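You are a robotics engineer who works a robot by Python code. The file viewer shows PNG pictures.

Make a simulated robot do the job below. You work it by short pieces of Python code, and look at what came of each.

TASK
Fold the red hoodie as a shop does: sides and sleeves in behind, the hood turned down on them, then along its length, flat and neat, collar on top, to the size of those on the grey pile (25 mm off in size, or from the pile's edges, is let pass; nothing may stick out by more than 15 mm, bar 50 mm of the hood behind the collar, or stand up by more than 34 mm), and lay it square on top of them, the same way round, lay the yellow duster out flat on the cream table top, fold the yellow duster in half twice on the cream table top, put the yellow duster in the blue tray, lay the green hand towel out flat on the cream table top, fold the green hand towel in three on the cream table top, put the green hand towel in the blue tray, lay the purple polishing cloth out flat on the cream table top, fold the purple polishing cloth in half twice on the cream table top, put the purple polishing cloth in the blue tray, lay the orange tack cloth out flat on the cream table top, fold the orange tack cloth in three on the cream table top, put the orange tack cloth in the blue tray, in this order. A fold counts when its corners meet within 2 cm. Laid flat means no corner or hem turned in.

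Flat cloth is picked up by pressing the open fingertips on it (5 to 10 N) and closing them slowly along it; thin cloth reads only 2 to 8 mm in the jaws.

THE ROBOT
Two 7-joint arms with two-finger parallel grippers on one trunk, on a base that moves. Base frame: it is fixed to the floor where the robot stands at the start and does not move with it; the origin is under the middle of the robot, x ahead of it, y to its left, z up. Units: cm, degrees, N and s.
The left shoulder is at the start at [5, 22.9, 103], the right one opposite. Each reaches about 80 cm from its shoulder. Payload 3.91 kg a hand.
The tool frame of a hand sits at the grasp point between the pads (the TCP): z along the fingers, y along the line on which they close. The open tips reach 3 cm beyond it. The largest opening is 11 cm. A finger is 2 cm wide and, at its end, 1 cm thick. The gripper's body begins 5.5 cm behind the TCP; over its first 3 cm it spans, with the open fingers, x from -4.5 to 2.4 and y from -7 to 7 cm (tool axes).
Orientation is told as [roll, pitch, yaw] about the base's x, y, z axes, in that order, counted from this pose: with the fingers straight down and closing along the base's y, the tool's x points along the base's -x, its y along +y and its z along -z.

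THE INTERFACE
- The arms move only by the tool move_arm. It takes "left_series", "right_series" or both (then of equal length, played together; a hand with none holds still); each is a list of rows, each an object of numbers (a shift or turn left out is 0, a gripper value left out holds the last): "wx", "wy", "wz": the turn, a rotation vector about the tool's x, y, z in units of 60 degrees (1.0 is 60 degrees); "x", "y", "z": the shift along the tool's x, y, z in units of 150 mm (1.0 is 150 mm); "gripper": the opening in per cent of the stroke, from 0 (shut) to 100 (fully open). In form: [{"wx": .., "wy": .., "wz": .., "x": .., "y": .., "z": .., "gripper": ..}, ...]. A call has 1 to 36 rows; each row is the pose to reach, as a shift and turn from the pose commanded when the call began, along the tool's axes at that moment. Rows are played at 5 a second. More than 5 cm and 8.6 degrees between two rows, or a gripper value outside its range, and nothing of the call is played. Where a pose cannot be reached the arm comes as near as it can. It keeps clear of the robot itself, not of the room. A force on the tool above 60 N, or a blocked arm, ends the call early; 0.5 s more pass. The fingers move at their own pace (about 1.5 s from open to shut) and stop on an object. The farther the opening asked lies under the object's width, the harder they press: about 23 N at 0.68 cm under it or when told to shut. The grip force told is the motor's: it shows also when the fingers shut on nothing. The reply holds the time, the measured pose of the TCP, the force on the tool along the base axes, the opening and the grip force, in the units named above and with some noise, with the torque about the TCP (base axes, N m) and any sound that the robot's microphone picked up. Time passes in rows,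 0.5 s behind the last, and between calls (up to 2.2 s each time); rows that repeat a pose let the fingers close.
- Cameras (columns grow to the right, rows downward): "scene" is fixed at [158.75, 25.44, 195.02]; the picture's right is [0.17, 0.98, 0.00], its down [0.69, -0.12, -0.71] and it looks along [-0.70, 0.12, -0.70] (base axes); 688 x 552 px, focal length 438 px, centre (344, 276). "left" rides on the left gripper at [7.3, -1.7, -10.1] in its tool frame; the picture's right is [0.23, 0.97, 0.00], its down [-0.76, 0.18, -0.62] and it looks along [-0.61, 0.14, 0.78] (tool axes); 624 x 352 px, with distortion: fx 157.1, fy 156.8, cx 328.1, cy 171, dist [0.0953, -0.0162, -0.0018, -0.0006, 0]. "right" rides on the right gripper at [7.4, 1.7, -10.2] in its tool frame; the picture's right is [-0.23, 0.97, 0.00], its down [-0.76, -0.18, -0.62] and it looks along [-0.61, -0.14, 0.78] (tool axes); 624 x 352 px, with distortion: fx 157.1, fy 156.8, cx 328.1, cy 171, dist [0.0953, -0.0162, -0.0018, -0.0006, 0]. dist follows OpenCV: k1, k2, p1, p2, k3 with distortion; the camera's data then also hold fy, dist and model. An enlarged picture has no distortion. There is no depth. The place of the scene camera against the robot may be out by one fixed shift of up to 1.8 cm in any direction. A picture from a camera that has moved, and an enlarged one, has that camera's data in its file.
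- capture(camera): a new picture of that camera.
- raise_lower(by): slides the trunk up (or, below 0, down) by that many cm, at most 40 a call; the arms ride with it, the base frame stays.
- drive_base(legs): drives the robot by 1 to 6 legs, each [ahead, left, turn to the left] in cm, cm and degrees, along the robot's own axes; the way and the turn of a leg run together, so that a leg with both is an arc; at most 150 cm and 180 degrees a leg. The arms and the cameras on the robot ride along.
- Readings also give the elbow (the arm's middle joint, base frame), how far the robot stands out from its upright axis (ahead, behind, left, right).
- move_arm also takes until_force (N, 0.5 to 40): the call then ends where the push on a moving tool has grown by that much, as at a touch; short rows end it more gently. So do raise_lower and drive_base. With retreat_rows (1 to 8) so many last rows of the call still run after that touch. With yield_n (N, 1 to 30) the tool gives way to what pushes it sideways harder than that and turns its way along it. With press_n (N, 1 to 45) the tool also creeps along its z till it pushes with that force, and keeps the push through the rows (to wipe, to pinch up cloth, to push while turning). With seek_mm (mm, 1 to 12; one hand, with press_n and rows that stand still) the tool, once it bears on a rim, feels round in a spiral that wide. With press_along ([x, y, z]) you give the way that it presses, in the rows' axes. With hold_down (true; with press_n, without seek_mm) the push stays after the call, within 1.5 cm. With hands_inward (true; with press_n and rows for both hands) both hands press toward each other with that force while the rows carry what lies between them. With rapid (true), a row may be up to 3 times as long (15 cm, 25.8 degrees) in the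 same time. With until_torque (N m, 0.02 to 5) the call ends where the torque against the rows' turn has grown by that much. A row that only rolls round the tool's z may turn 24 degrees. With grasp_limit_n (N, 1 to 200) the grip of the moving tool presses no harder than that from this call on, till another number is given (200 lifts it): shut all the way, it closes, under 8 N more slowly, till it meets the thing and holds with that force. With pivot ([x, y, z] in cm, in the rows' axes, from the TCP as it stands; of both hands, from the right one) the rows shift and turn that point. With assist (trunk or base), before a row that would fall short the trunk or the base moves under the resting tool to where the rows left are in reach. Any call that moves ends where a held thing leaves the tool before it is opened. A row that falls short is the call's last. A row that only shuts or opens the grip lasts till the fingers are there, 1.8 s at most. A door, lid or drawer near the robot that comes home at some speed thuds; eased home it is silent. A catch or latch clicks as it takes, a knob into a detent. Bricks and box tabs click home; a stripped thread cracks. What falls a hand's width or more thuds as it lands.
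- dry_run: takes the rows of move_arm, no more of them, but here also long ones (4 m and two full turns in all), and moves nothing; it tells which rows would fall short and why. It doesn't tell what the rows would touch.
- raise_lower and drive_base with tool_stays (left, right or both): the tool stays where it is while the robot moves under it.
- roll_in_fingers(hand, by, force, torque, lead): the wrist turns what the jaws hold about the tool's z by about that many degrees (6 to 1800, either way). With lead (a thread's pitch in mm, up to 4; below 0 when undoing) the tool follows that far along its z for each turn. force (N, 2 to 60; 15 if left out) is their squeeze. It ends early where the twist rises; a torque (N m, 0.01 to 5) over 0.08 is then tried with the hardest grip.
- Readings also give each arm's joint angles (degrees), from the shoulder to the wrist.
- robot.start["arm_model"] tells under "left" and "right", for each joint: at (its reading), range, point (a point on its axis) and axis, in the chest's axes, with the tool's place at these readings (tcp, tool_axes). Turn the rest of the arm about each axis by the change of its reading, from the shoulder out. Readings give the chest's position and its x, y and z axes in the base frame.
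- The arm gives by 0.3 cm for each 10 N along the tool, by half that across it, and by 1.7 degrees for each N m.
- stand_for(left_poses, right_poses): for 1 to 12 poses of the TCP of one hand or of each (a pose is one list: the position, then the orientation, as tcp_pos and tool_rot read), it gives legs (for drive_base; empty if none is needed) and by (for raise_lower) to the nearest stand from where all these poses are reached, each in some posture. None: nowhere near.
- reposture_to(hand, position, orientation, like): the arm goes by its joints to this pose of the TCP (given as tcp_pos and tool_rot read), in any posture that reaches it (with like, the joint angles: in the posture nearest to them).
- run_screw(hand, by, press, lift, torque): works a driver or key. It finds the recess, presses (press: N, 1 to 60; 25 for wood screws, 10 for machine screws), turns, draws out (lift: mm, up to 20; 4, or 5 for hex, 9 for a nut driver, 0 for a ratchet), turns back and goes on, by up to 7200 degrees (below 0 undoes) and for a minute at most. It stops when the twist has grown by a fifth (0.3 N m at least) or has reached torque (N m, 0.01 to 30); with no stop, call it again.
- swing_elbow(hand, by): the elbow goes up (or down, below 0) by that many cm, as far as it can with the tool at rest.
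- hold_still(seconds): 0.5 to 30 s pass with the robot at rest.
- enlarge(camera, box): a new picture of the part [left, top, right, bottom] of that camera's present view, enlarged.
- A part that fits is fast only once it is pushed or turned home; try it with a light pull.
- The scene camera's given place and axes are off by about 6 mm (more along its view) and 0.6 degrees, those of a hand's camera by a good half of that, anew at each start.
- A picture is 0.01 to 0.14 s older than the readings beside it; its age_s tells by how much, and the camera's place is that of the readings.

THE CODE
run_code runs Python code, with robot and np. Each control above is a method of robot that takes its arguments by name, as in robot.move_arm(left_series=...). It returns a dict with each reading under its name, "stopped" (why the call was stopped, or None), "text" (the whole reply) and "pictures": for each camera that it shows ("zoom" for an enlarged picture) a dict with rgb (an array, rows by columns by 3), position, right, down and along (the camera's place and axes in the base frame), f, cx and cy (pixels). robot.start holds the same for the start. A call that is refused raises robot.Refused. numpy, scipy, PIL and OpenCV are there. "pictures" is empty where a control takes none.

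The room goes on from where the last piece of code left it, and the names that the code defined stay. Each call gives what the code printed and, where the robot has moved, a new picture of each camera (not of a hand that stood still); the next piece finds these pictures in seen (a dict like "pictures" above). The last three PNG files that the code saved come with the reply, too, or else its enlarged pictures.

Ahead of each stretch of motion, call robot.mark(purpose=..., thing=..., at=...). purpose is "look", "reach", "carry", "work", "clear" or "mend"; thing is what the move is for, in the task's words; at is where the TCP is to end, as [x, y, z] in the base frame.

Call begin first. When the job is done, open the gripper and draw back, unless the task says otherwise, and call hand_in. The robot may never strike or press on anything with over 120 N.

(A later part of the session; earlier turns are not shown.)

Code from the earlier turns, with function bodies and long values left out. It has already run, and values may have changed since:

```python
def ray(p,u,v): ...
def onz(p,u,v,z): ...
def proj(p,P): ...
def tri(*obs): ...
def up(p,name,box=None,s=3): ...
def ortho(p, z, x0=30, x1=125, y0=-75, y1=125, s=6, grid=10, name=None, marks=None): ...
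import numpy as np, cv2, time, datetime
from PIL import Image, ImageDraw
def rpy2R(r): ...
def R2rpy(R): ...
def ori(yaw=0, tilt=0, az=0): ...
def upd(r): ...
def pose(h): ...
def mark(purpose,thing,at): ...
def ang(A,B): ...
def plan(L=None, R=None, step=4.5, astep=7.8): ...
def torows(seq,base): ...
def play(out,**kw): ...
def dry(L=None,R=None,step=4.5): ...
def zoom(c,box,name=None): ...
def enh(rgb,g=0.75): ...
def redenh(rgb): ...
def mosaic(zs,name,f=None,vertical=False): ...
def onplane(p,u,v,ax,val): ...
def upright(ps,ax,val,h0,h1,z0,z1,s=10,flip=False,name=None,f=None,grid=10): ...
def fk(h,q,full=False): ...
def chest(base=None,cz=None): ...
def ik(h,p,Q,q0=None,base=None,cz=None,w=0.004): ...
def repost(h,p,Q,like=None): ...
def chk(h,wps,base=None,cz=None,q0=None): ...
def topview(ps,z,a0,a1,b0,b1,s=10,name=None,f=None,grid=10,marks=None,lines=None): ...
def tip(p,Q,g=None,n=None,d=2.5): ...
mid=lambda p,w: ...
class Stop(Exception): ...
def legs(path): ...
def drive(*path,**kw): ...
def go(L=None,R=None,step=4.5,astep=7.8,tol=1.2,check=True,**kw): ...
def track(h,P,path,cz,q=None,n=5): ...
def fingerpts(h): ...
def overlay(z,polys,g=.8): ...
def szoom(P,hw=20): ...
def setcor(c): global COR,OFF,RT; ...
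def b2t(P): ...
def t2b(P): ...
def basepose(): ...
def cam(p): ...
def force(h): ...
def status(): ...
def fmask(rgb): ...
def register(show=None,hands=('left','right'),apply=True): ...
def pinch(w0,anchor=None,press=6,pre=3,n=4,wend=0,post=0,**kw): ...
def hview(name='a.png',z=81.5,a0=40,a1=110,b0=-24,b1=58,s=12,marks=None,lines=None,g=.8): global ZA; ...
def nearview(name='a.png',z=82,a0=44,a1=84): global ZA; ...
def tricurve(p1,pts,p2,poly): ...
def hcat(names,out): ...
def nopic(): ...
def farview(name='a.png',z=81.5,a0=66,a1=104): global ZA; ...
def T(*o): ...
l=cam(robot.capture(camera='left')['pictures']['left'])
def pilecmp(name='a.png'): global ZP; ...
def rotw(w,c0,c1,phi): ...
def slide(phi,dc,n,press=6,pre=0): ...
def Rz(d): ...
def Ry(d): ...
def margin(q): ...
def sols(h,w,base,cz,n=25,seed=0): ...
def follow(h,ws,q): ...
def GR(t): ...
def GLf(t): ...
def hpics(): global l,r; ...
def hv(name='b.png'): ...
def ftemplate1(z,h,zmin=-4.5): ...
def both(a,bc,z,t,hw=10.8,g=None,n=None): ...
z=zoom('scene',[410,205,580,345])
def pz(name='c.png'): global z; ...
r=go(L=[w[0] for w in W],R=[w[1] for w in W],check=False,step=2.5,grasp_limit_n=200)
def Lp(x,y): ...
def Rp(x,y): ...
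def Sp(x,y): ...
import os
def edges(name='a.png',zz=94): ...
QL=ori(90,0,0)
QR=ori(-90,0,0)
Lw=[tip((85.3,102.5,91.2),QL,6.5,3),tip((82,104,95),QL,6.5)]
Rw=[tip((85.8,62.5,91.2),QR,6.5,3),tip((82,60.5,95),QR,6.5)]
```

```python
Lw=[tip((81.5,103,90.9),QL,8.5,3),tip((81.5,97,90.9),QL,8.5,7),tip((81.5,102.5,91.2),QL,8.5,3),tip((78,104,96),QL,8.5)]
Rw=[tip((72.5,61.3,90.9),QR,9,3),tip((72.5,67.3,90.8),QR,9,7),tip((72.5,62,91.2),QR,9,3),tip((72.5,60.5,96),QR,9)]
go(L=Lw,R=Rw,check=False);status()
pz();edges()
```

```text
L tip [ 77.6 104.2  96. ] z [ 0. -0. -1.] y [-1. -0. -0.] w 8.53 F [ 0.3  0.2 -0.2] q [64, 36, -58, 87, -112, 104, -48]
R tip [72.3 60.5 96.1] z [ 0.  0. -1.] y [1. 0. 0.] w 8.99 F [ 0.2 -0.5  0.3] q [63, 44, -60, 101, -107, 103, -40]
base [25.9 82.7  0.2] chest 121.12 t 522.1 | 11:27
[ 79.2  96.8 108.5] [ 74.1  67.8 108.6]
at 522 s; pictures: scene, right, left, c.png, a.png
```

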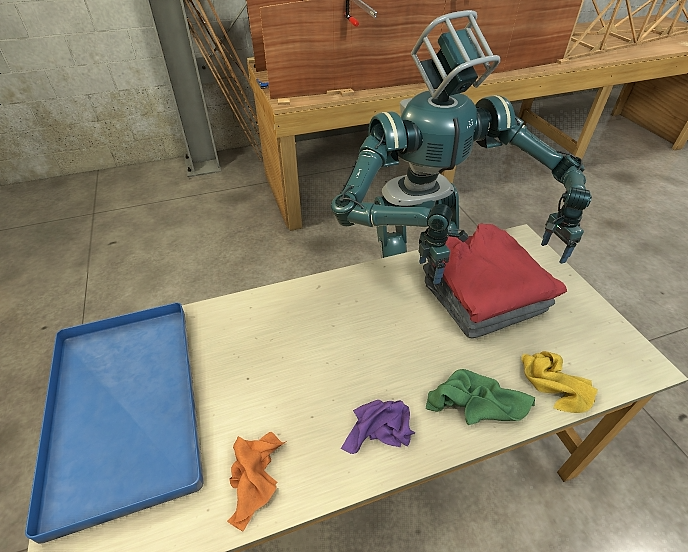

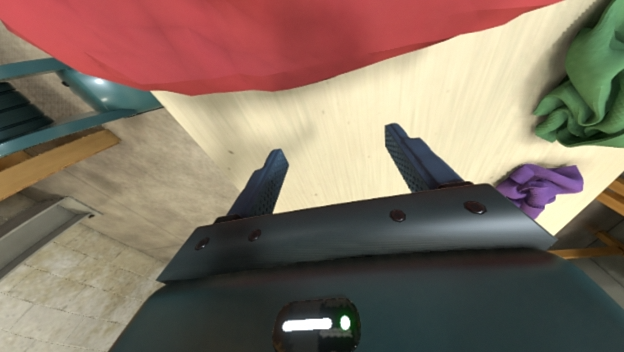

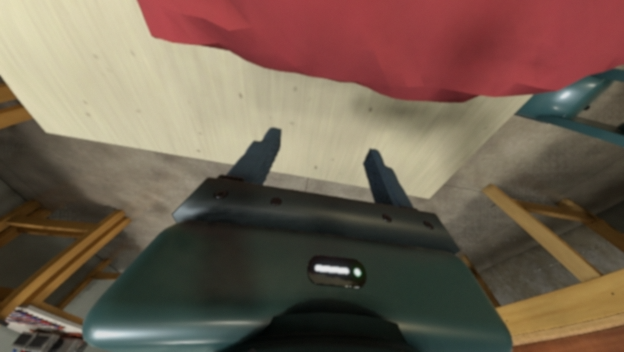

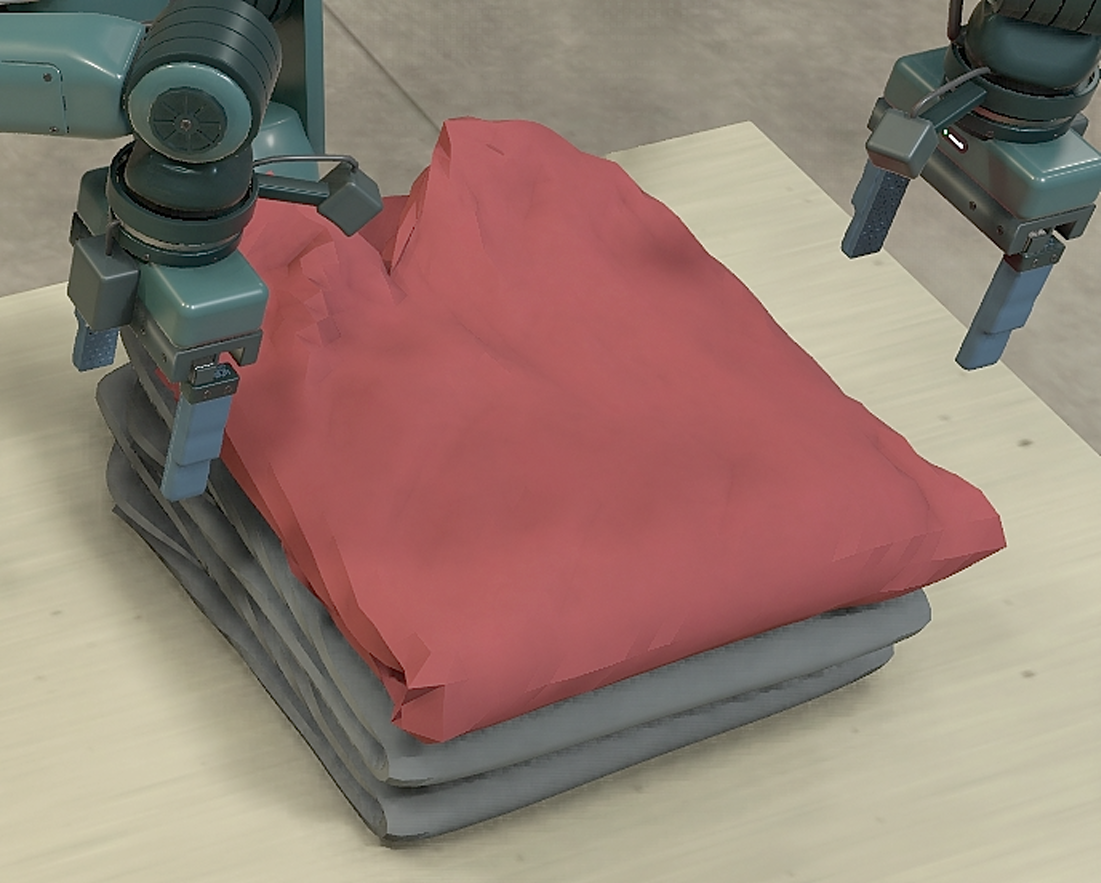

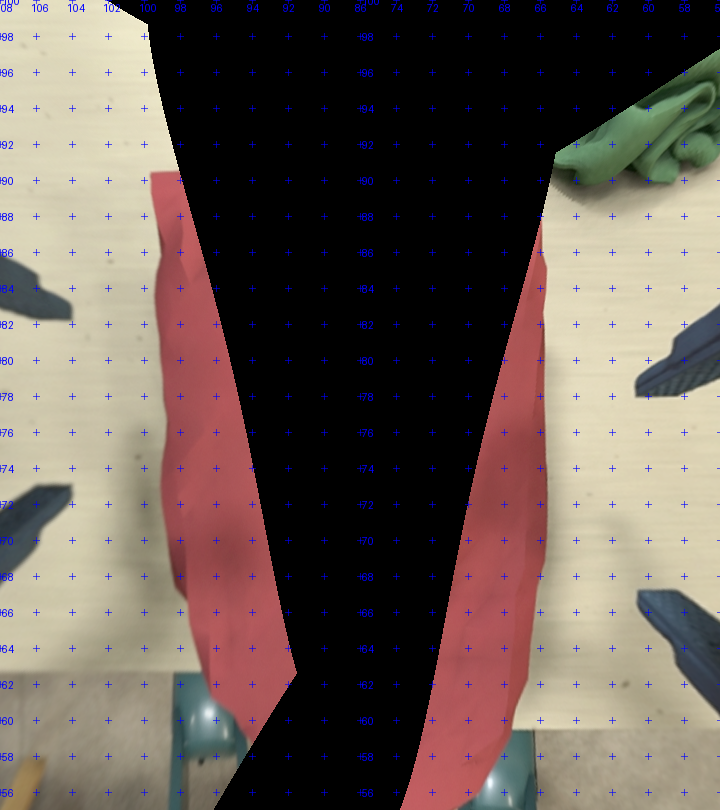

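```python
mark('work','red hoodie: pat the shoulder flat',[61,73.7,98])
Rw=[tip((67,63,103),QR,2),tip((62.5,73.5,103),QR,2)]
Lw=[tip((72,106,103),QL,2),tip((66,104,106),QL,2)]
go(L=Lw,R=Rw,check=False);status()
pz();hpics();zr=zoom('right',[180,0,500,200]);Image.fromarray(cv2.resize(enh(zr['rgb'],.8),None,fx=2,fy=2,interpolation=cv2.INTER_CUBIC)).save('b.png');print(zr['position'])
```

```text
L tip [ 66.3 103.8 106. ] z [-0.    0.01 -1.  ] y [-1.  0.  0.] w 2.01 F [-0.1 -0.1 -1.2] q [86, 52, -73, 115, -86, 104, -28]
R tip [ 62.8  73.1 103.2] z [-0. -0. -1.] y [ 1. -0. -0.] w 1.97 F [ 0.5  0.  -0.6] q [85, 33, -78, 118, -90, 100, -6]
base [25.9 82.7  0.2] chest 121.4 t 523.9 | 11:27
[ 64.32776702  80.55027907 115.79      ]
at 524 s; pictures: scene, right, left, c.png, b.png
```

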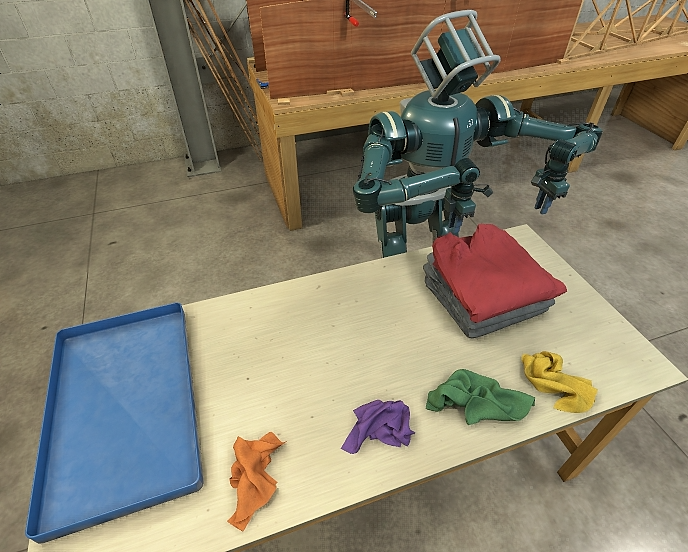

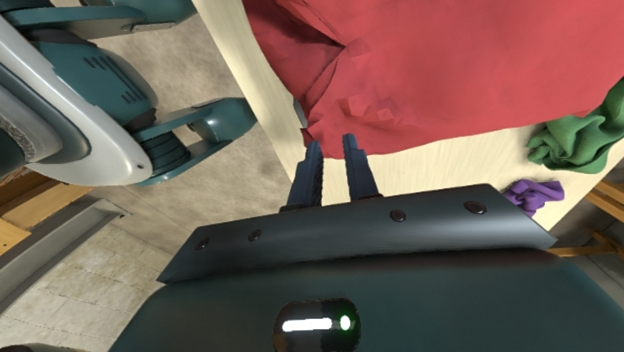

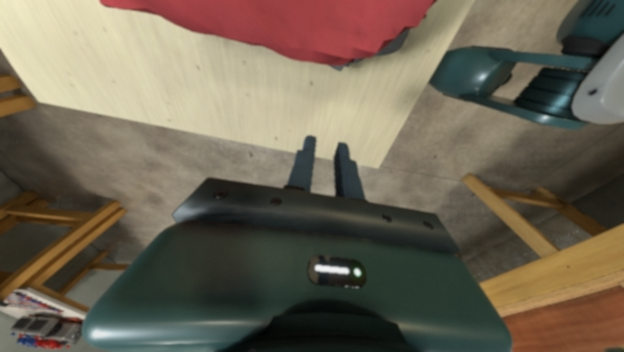

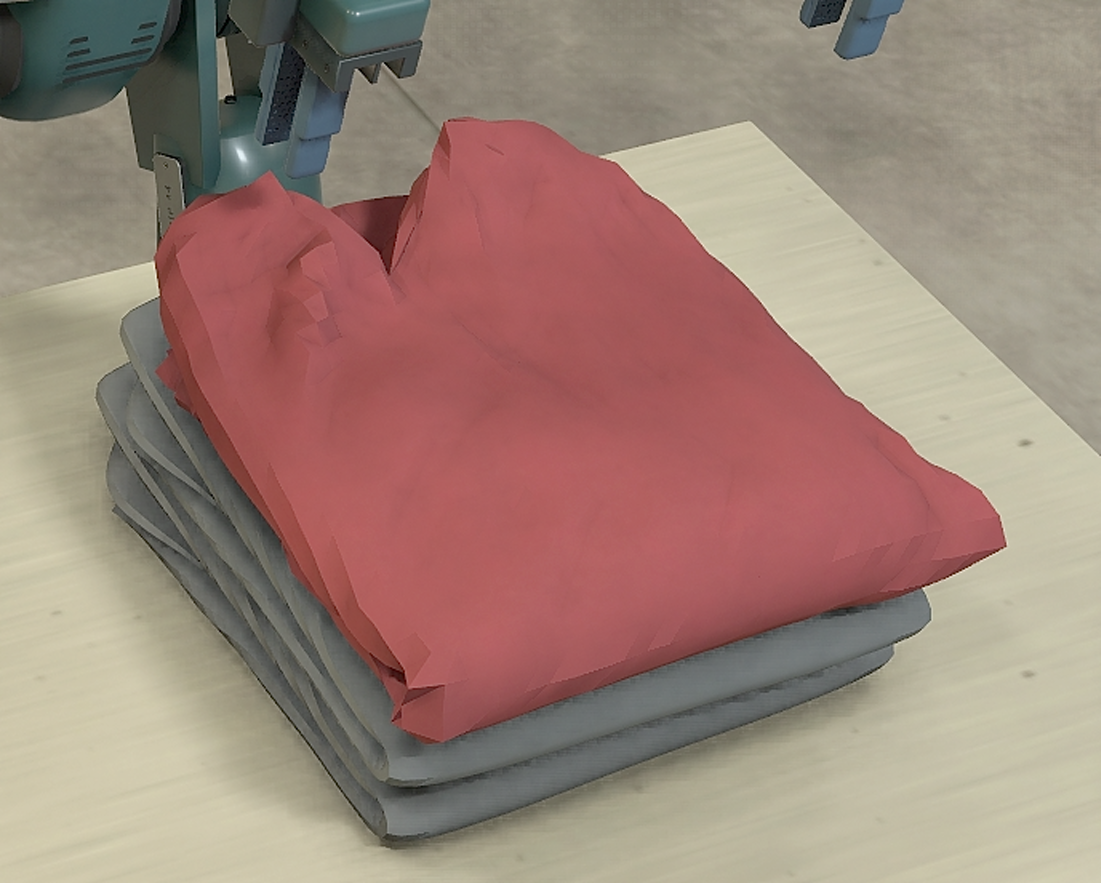

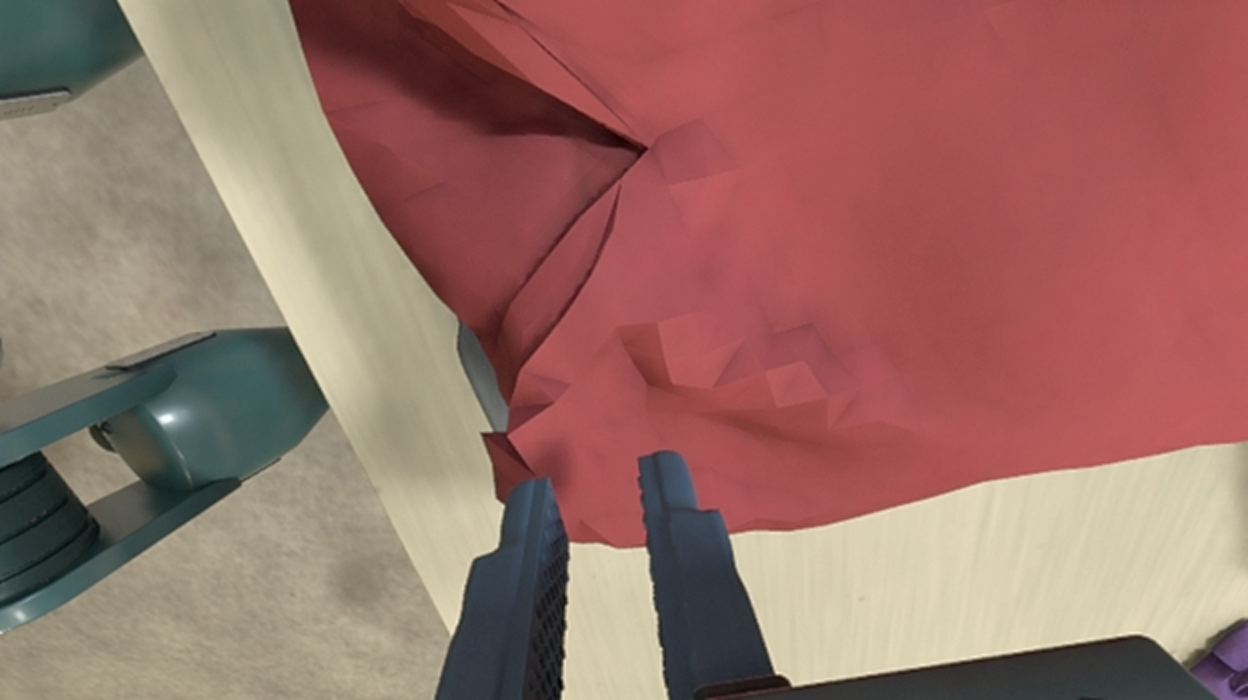

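```python
def R2(x,y): return (zr,x/2,y/2)
for nm,o in dict(V=[R2(648,149),Sp(390,273)],peak=[R2(508,433),Sp(270,172)],ridge=[R2(620,328),Sp(287,263)],ridge2=[R2(765,370),Sp(322,290)],r3=[R2(828,400),Sp(318,322)]).items():
    P,e=tri(*o);print(nm,P.round(1),e)
topview([zr],97,50,80,62,92,s=25,name='a.png',grid=2,f=lambda x:enh(x,.8));
```

```text
V [65.8 79.4 94.6] [0.22, 0.22]
peak [60.3 73.9 99. ] [0.09, 0.09]
ridge [63.7 74.5 94.8] [0.66, 0.66]
ridge2 [68.2 73.2 97.1] [0.23, 0.23]
r3 [70.2 71.8 97. ] [0.16, 0.16]
at 524 s; pictures: a.png
```

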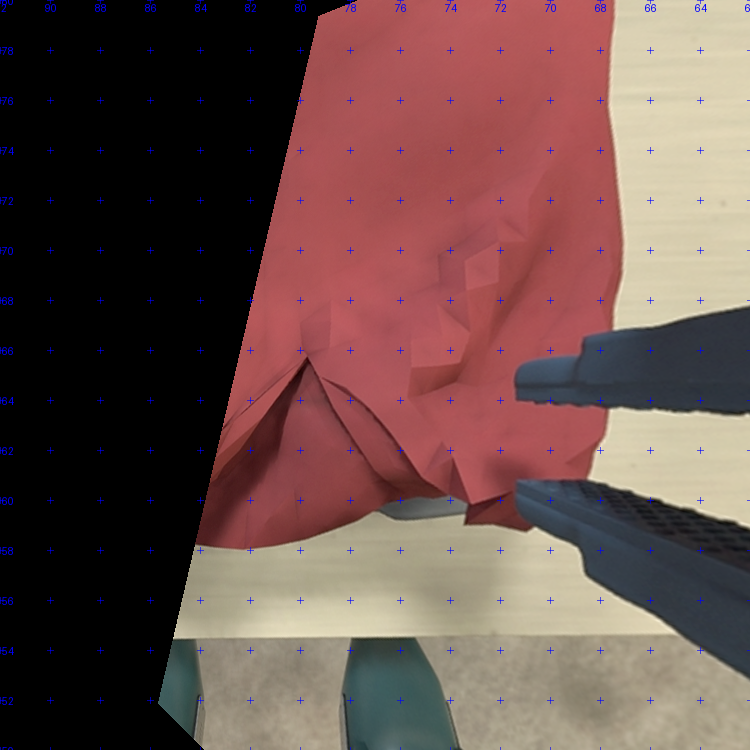

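```python
QR2=ori(-65);QL2=ori(115)
Rw=[tip((63,73.2,101),QR2,2.5),tip((63,73.2,93.8),QR2,2.5,4),tip((61.2,73.2,93.7),QR2,2.5,4),tip((61.2,73.2,103),QR2,2.5,3)]
Lw=[tip((63.5,90.5,103),QL2,2.5),tip((63.5,90.5,93.8),QL2,2.5,4),tip((61.7,90.5,93.7),QL2,2.5,4),tip((61.7,90.5,103),QL2,2.5,3)]
d=dry(L=Lw,R=Rw)
if 'every row' in d['text']:
    mark('work','red hoodie: press the shoulders flat',[61.2,73.2,96.2])
    go(L=Lw[:2],R=Rw[:2],check=False);status();pz()
```

```text
dry 15 rows: every row is in reach
L tip [63.3 90.5 94. ] z [-0.  0. -1.] y [-0.91 -0.42  0.  ] w 2.48 F [-0.9 -0.3  3.1] q [76, 32, -86, 115, -102, 92, 17]
R tip [62.9 73.5 93.6] z [-0.    0.01 -1.  ] y [0.91 0.42 0.  ] w 2.46 F [0.3 0.2 1.7] q [75, 34, -85, 116, -103, 92, -33]
base [25.9 82.7  0.2] chest 121.35 t 526.0 | 11:28
at 526 s; pictures: scene, right, left, c.png
```

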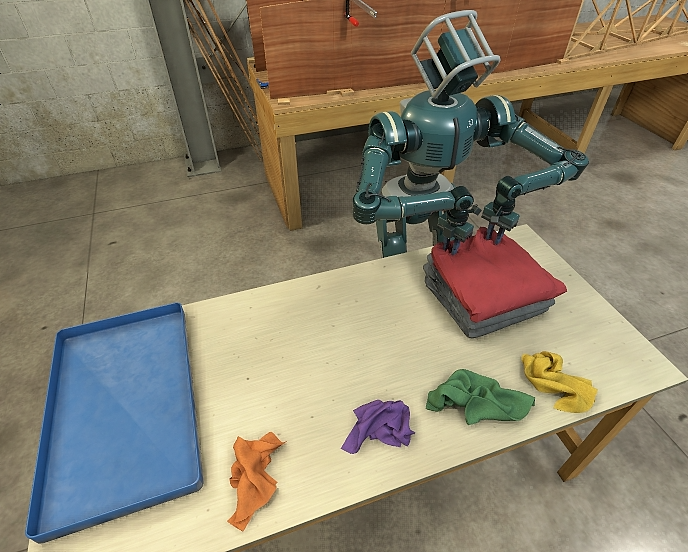

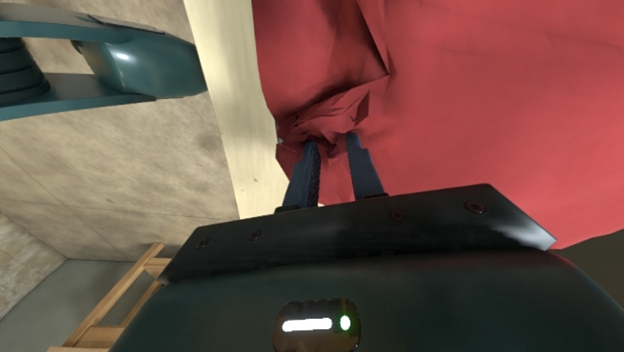

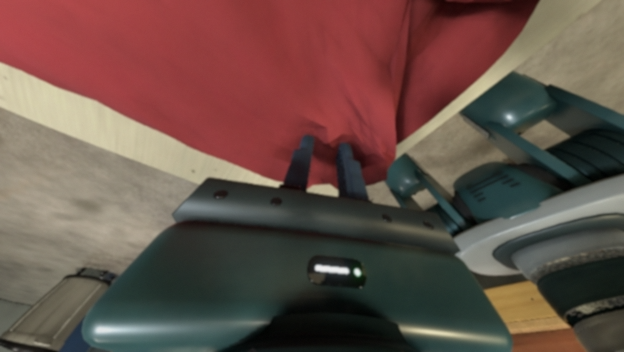

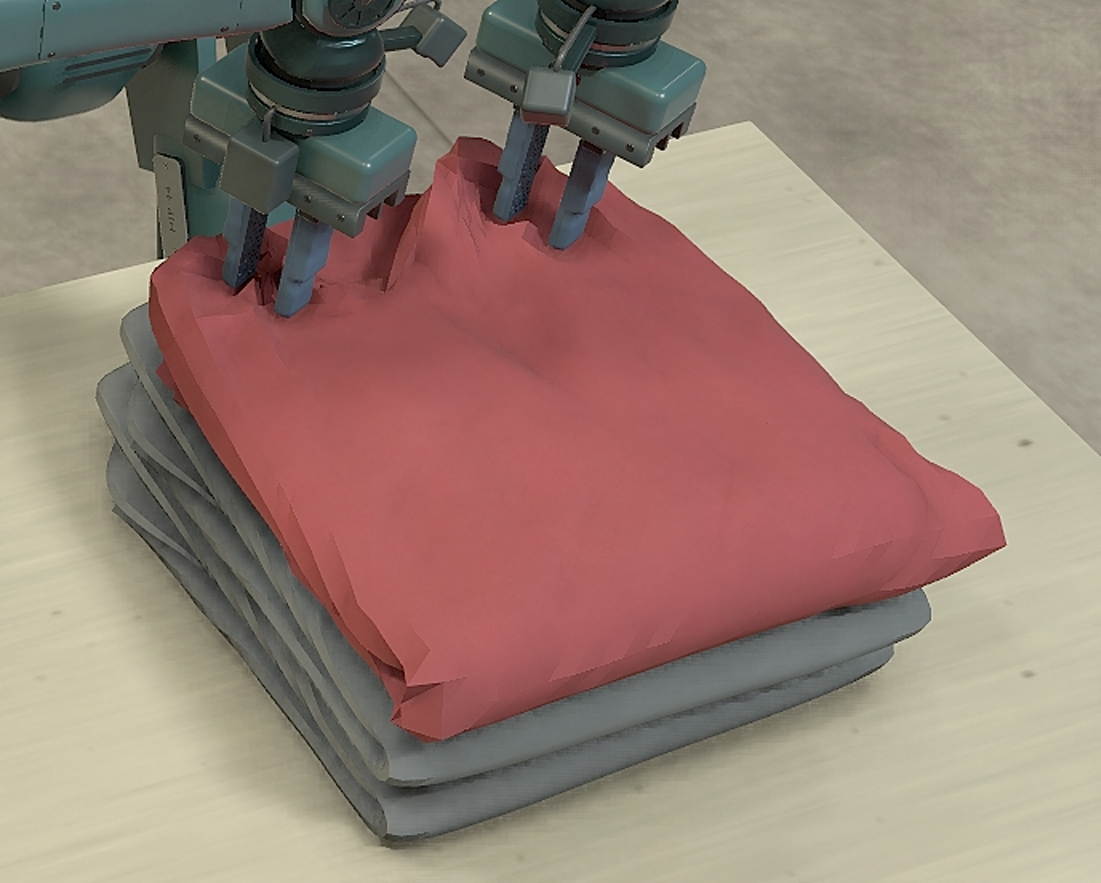

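```python
Rw=[tip((62.7,73.4,92.9),QR2,2.5,1),tip((60.7,73.4,92.8),QR2,2.5,4)]
Lw=[tip((63.2,90.5,93.5),QL2,2.5,1),tip((61.4,90.5,93.4),QL2,2.5,4)]
go(L=Lw,R=Rw,check=False);status();pz('a.png')
mark('clear','red hoodie',[62,73,108])
Rw=[tip((60.9,73.4,98),QR2,2.5,2),tip((63,73,105),QR2,2.5)]
Lw=[tip((61.6,90.5,98),QL2,2.5,2),tip((64,92,105),QL2,2.5)]
go(L=Lw,R=Rw,check=False);status();pz()
hpics();zr=zoom('right',[180,0,500,200]);zl=zoom('left',[150,0,470,200])
Image.fromarray(np.vstack([cv2.resize(enh(x['rgb'],.8),None,fx=2,fy=2,interpolation=cv2.INTER_CUBIC) for x in(zr,zl)])).save('b.png');print(zr['position'],zl['position'])
```

```text
L tip [61.7 90.5 93.5] z [ 0.01 -0.01 -1.  ] y [-0.91 -0.42 -0.01] w 2.52 F [2.4 0.2 5.2] q [75, 33, -86, 118, -104, 91, 20]
R tip [60.9 73.3 92.8] z [ 0. -0. -1.] y [0.91 0.42 0.  ] w 2.46 F [2.6 0.7 3.5] q [74, 34, -86, 120, -105, 92, -30]
base [25.9 82.7  0.2] chest 121.36 t 527.9 | 11:29
L tip [ 63.9  92.1 104.8] z [-0.01 -0.   -1.  ] y [-0.91 -0.42  0.01] w 2.52 F [-0.1 -0.5 -1. ] q [87, 34, -77, 115, -87, 101, 16]
R tip [ 62.7  73.4 105. ] z [-0.01 -0.   -1.  ] y [ 0.91  0.43 -0.01] w 2.46 F [ 0.7 -0.4  0.7] q [88, 33, -78, 117, -86, 101, -31]
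base [25.9 82.7  0.2] chest 121.54 t 529.8 | 11:30
[ 61.15573467  80.83225553 117.73      ] [ 68.67886068  86.18092592 117.45      ]
at 530 s; pictures: scene, right, left, a.png, c.png, b.png
```

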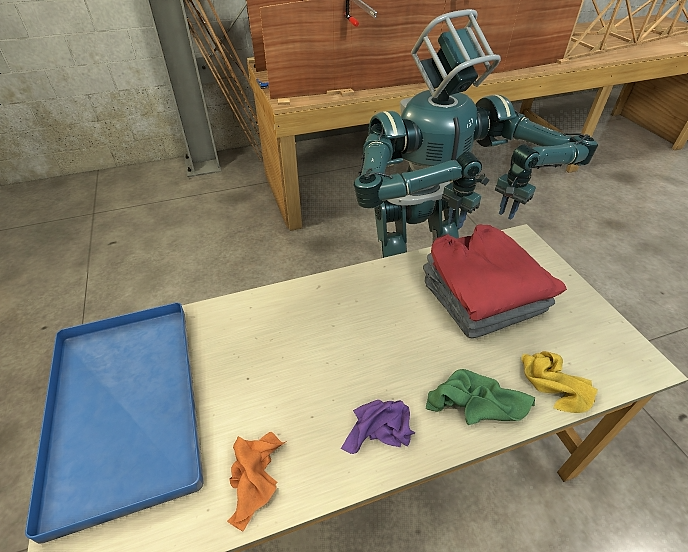

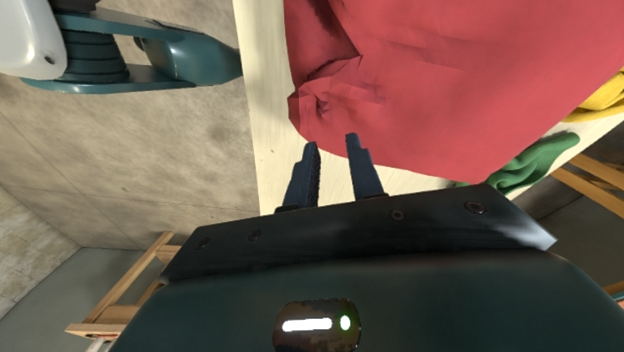

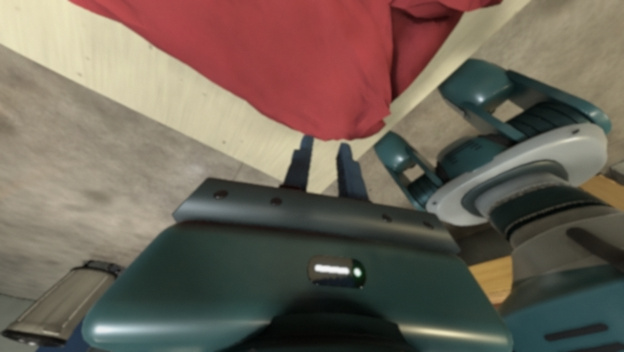

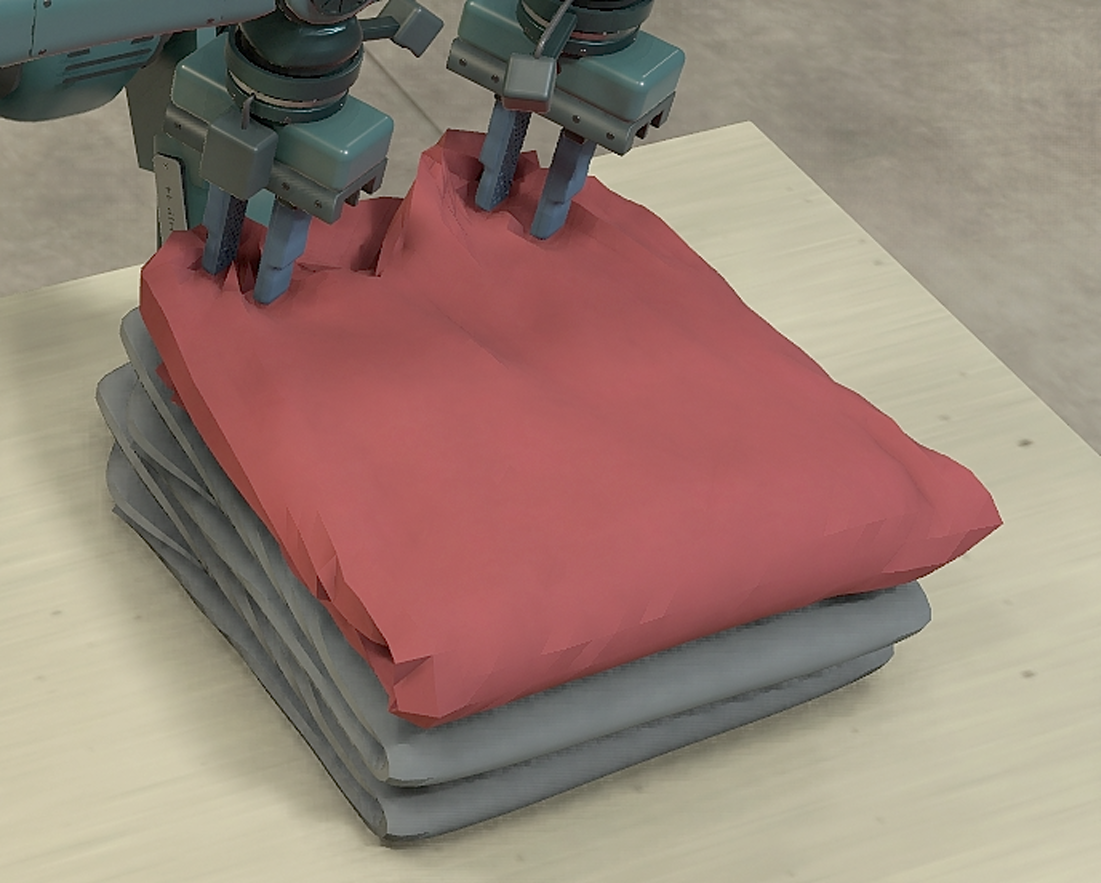

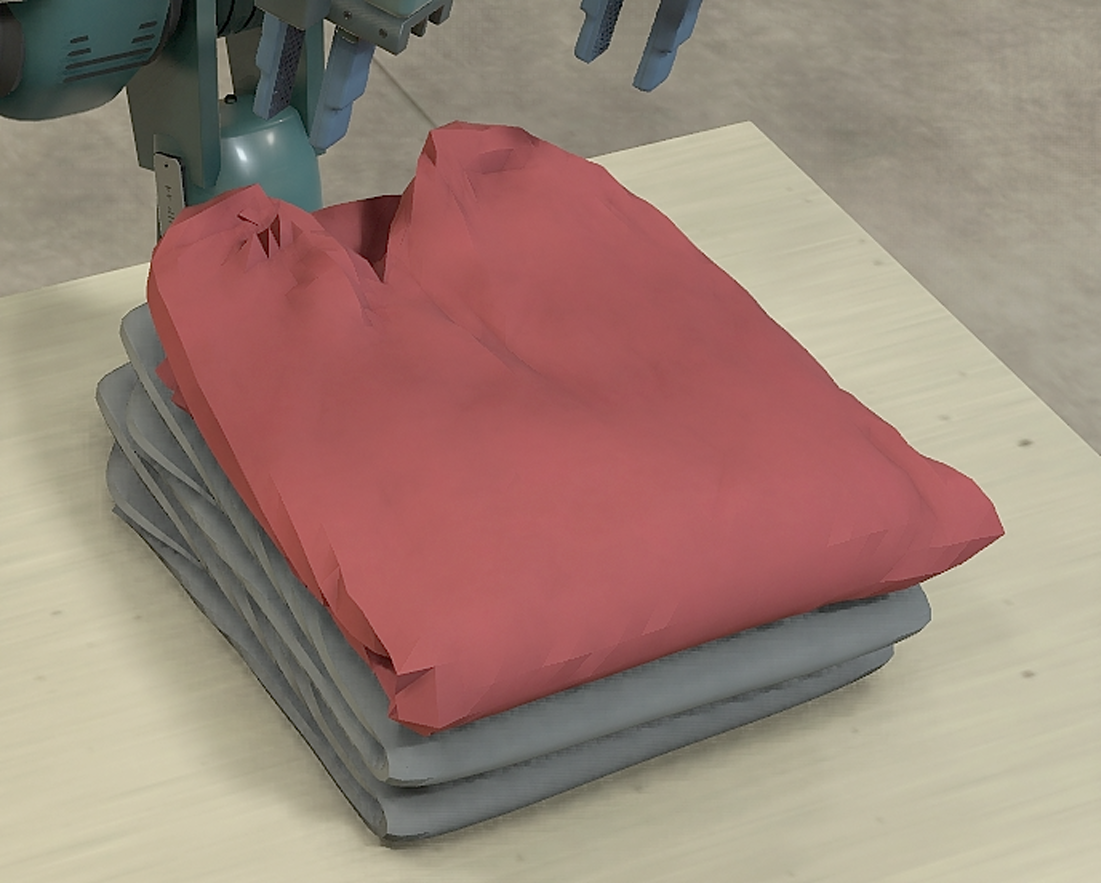

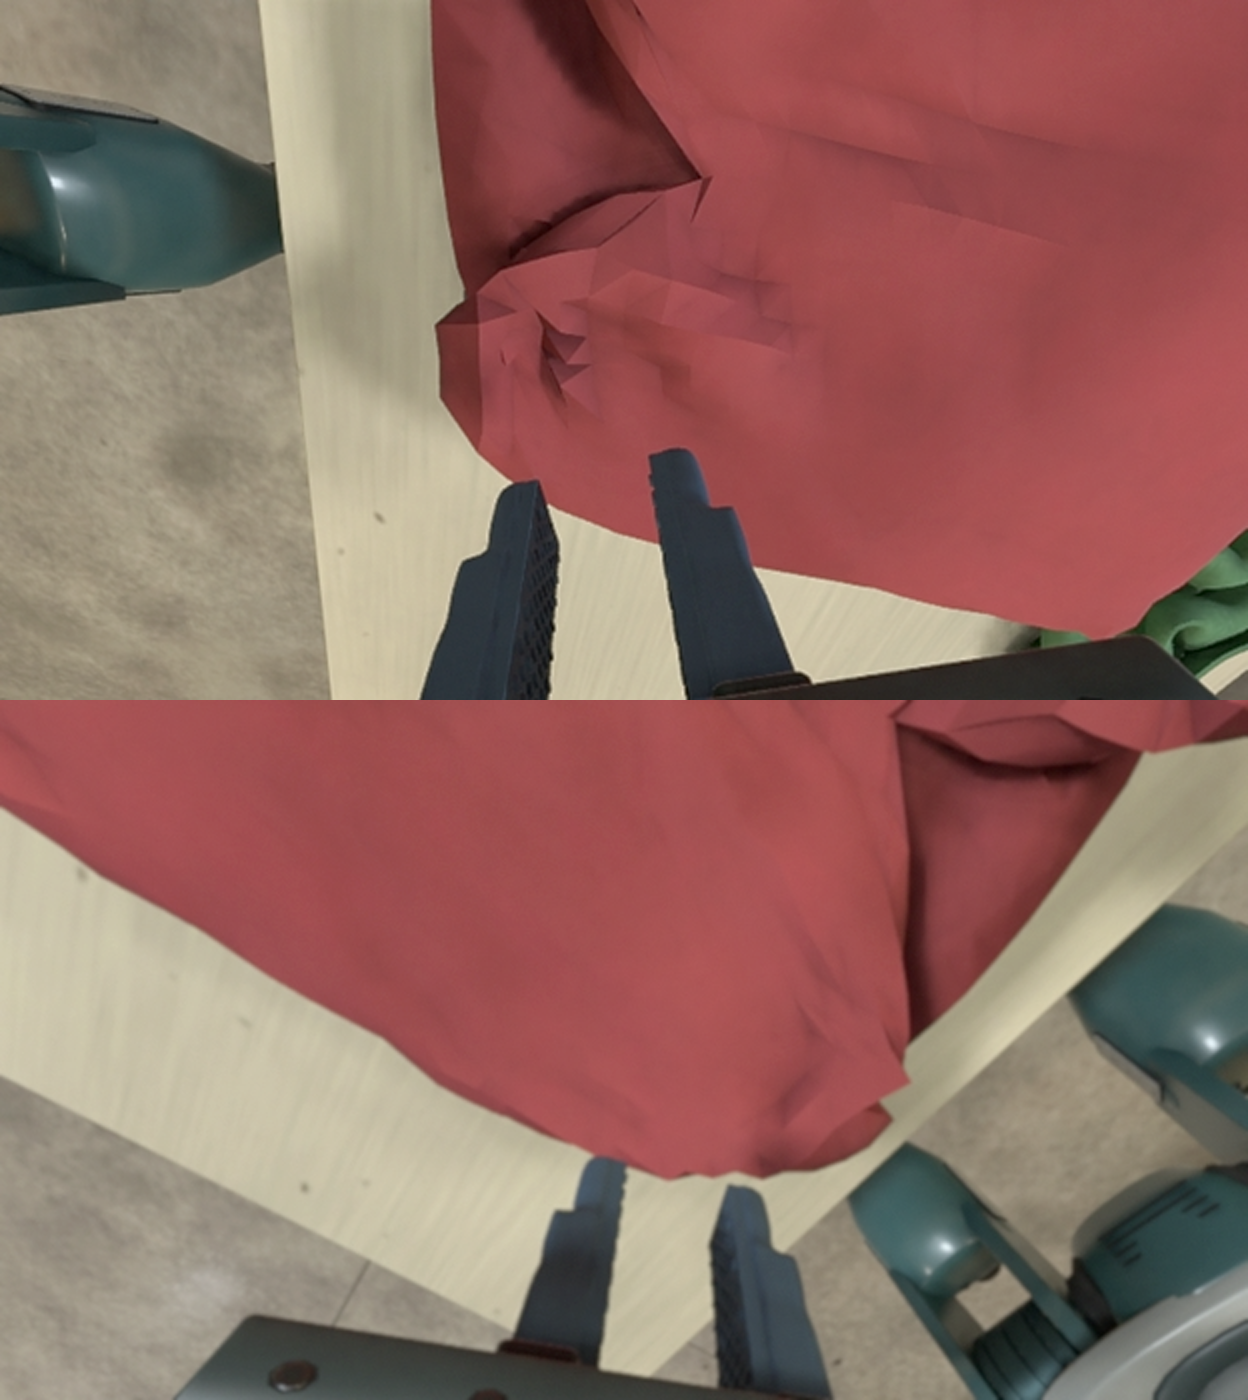

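```python
def L2(x,y): return (zl,x/2,(y-700)/2)
for nm,o in dict(V=[R2(710,178),Sp(384,283),L2(895,716)],peak=[R2(478,292),Sp(258,185)],pk2=[R2(540,312),Sp(278,215)],ridge=[R2(635,270),Sp(298,258)],Lpk=[L2(908,1082),Sp(433,130)],Lpk2=[L2(892,1118),Sp(458,121)],Rtip=[R2(437,325),Sp(235,190)]).items():
    P,e=tri(*o);print(nm,P.round(1),e)
topview([zr],96,50,80,60,90,s=22,name='t1.png',grid=2,f=lambda x:enh(x,.8));topview([zl],96,50,80,76,106,s=22,name='t2.png',grid=2,f=lambda x:enh(x,.8))
Image.fromarray(np.hstack([np.array(Image.open('t2.png')),np.array(Image.open('t1.png'))])).save('a.png')
for f in('t1.png','t2.png'): os.remove(f)
for zz in (90.3,92.5,95):
  print(zz,[onz(z,u/1.6,v/1.6,zz)[:2].round(1) for u,v in((430,735),(437,668),(700,610),(1003,533))])
```

```text
V [65.1 80.  93.2] [0.46, 0.46, 0.29]
peak [58.1 75.3 95.9] [0.43, 0.43]
pk2 [60.4 75.2 95.6] [0.25, 0.25]
ridge [63.  76.3 94. ] [1.05, 1.05]
Lpk [57.3 86.7 96.4] [0.22, 0.22]
Lpk2 [57.3 88.  96.9] [0.06, 0.06]
Rtip [57.  74.1 95.3] [0.02, 0.02]
90.3 [array([92.4, 66.7]), array([88.7, 69.3]), array([89.6, 84. ]), array([ 90.2, 102.3])]
92.5 [array([93.8, 65.3]), array([90.2, 67.8]), array([91.1, 82.3]), array([ 91.7, 100.1])]
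95 [array([95.4, 63.7]), array([91.9, 66.2]), array([92.8, 80.3]), array([93.3, 97.7])]
at 530 s; pictures: a.png
```

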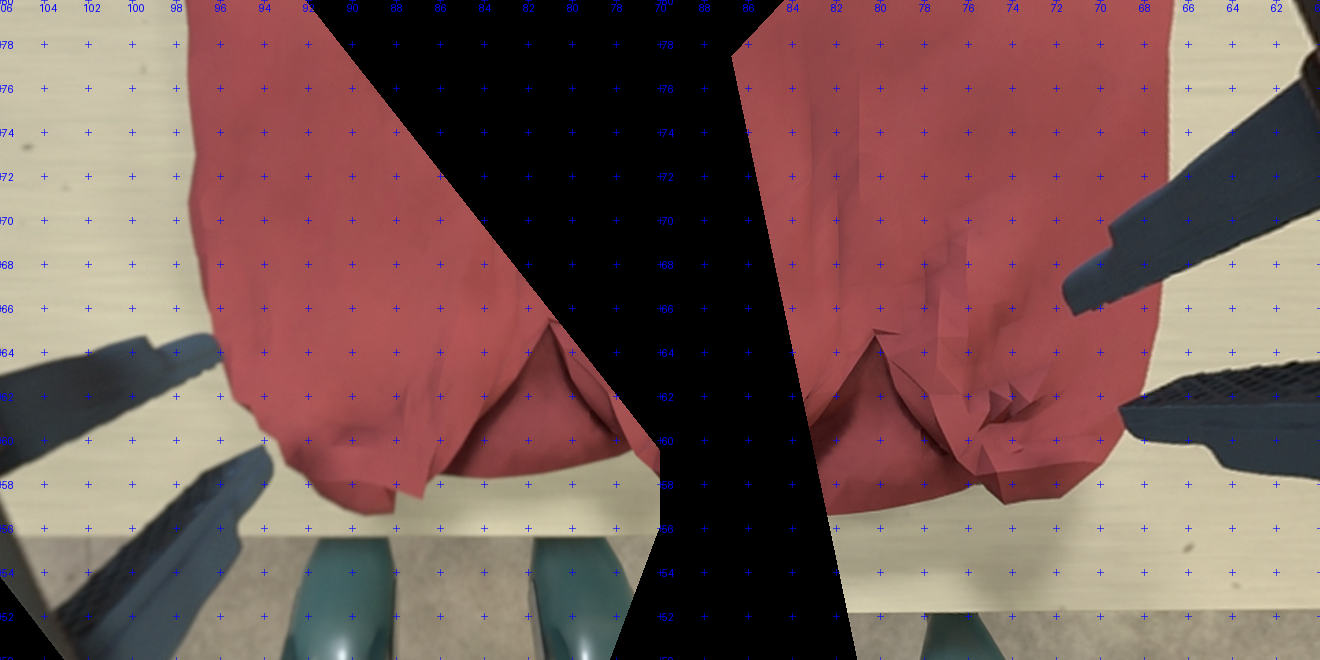

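```python
def big(z,name,k=1.8,g=.8): Image.fromarray(cv2.resize(enh(z['rgb'],g),None,fx=k,fy=k,interpolation=cv2.INTER_CUBIC)).save(name)
zy=zoom('scene',[508,340,613,424]);big(zy,'a.png',1.9,1.0)
zg=zoom('scene',[420,352,540,448]);big(zg,'b.png',1.9,.8)
ZA=[zoom('scene',bx) for bx in([205,330,615,552],[508,340,613,424],[420,352,540,448],[330,380,430,460],[205,425,345,537])]
topview(ZA,81.5,92,130,-22,104,s=10.5,name='c.png',grid=10,f=lambda x:enh(x,.9));
```

```text
at 530 s; pictures: a.png, b.png, c.png
```

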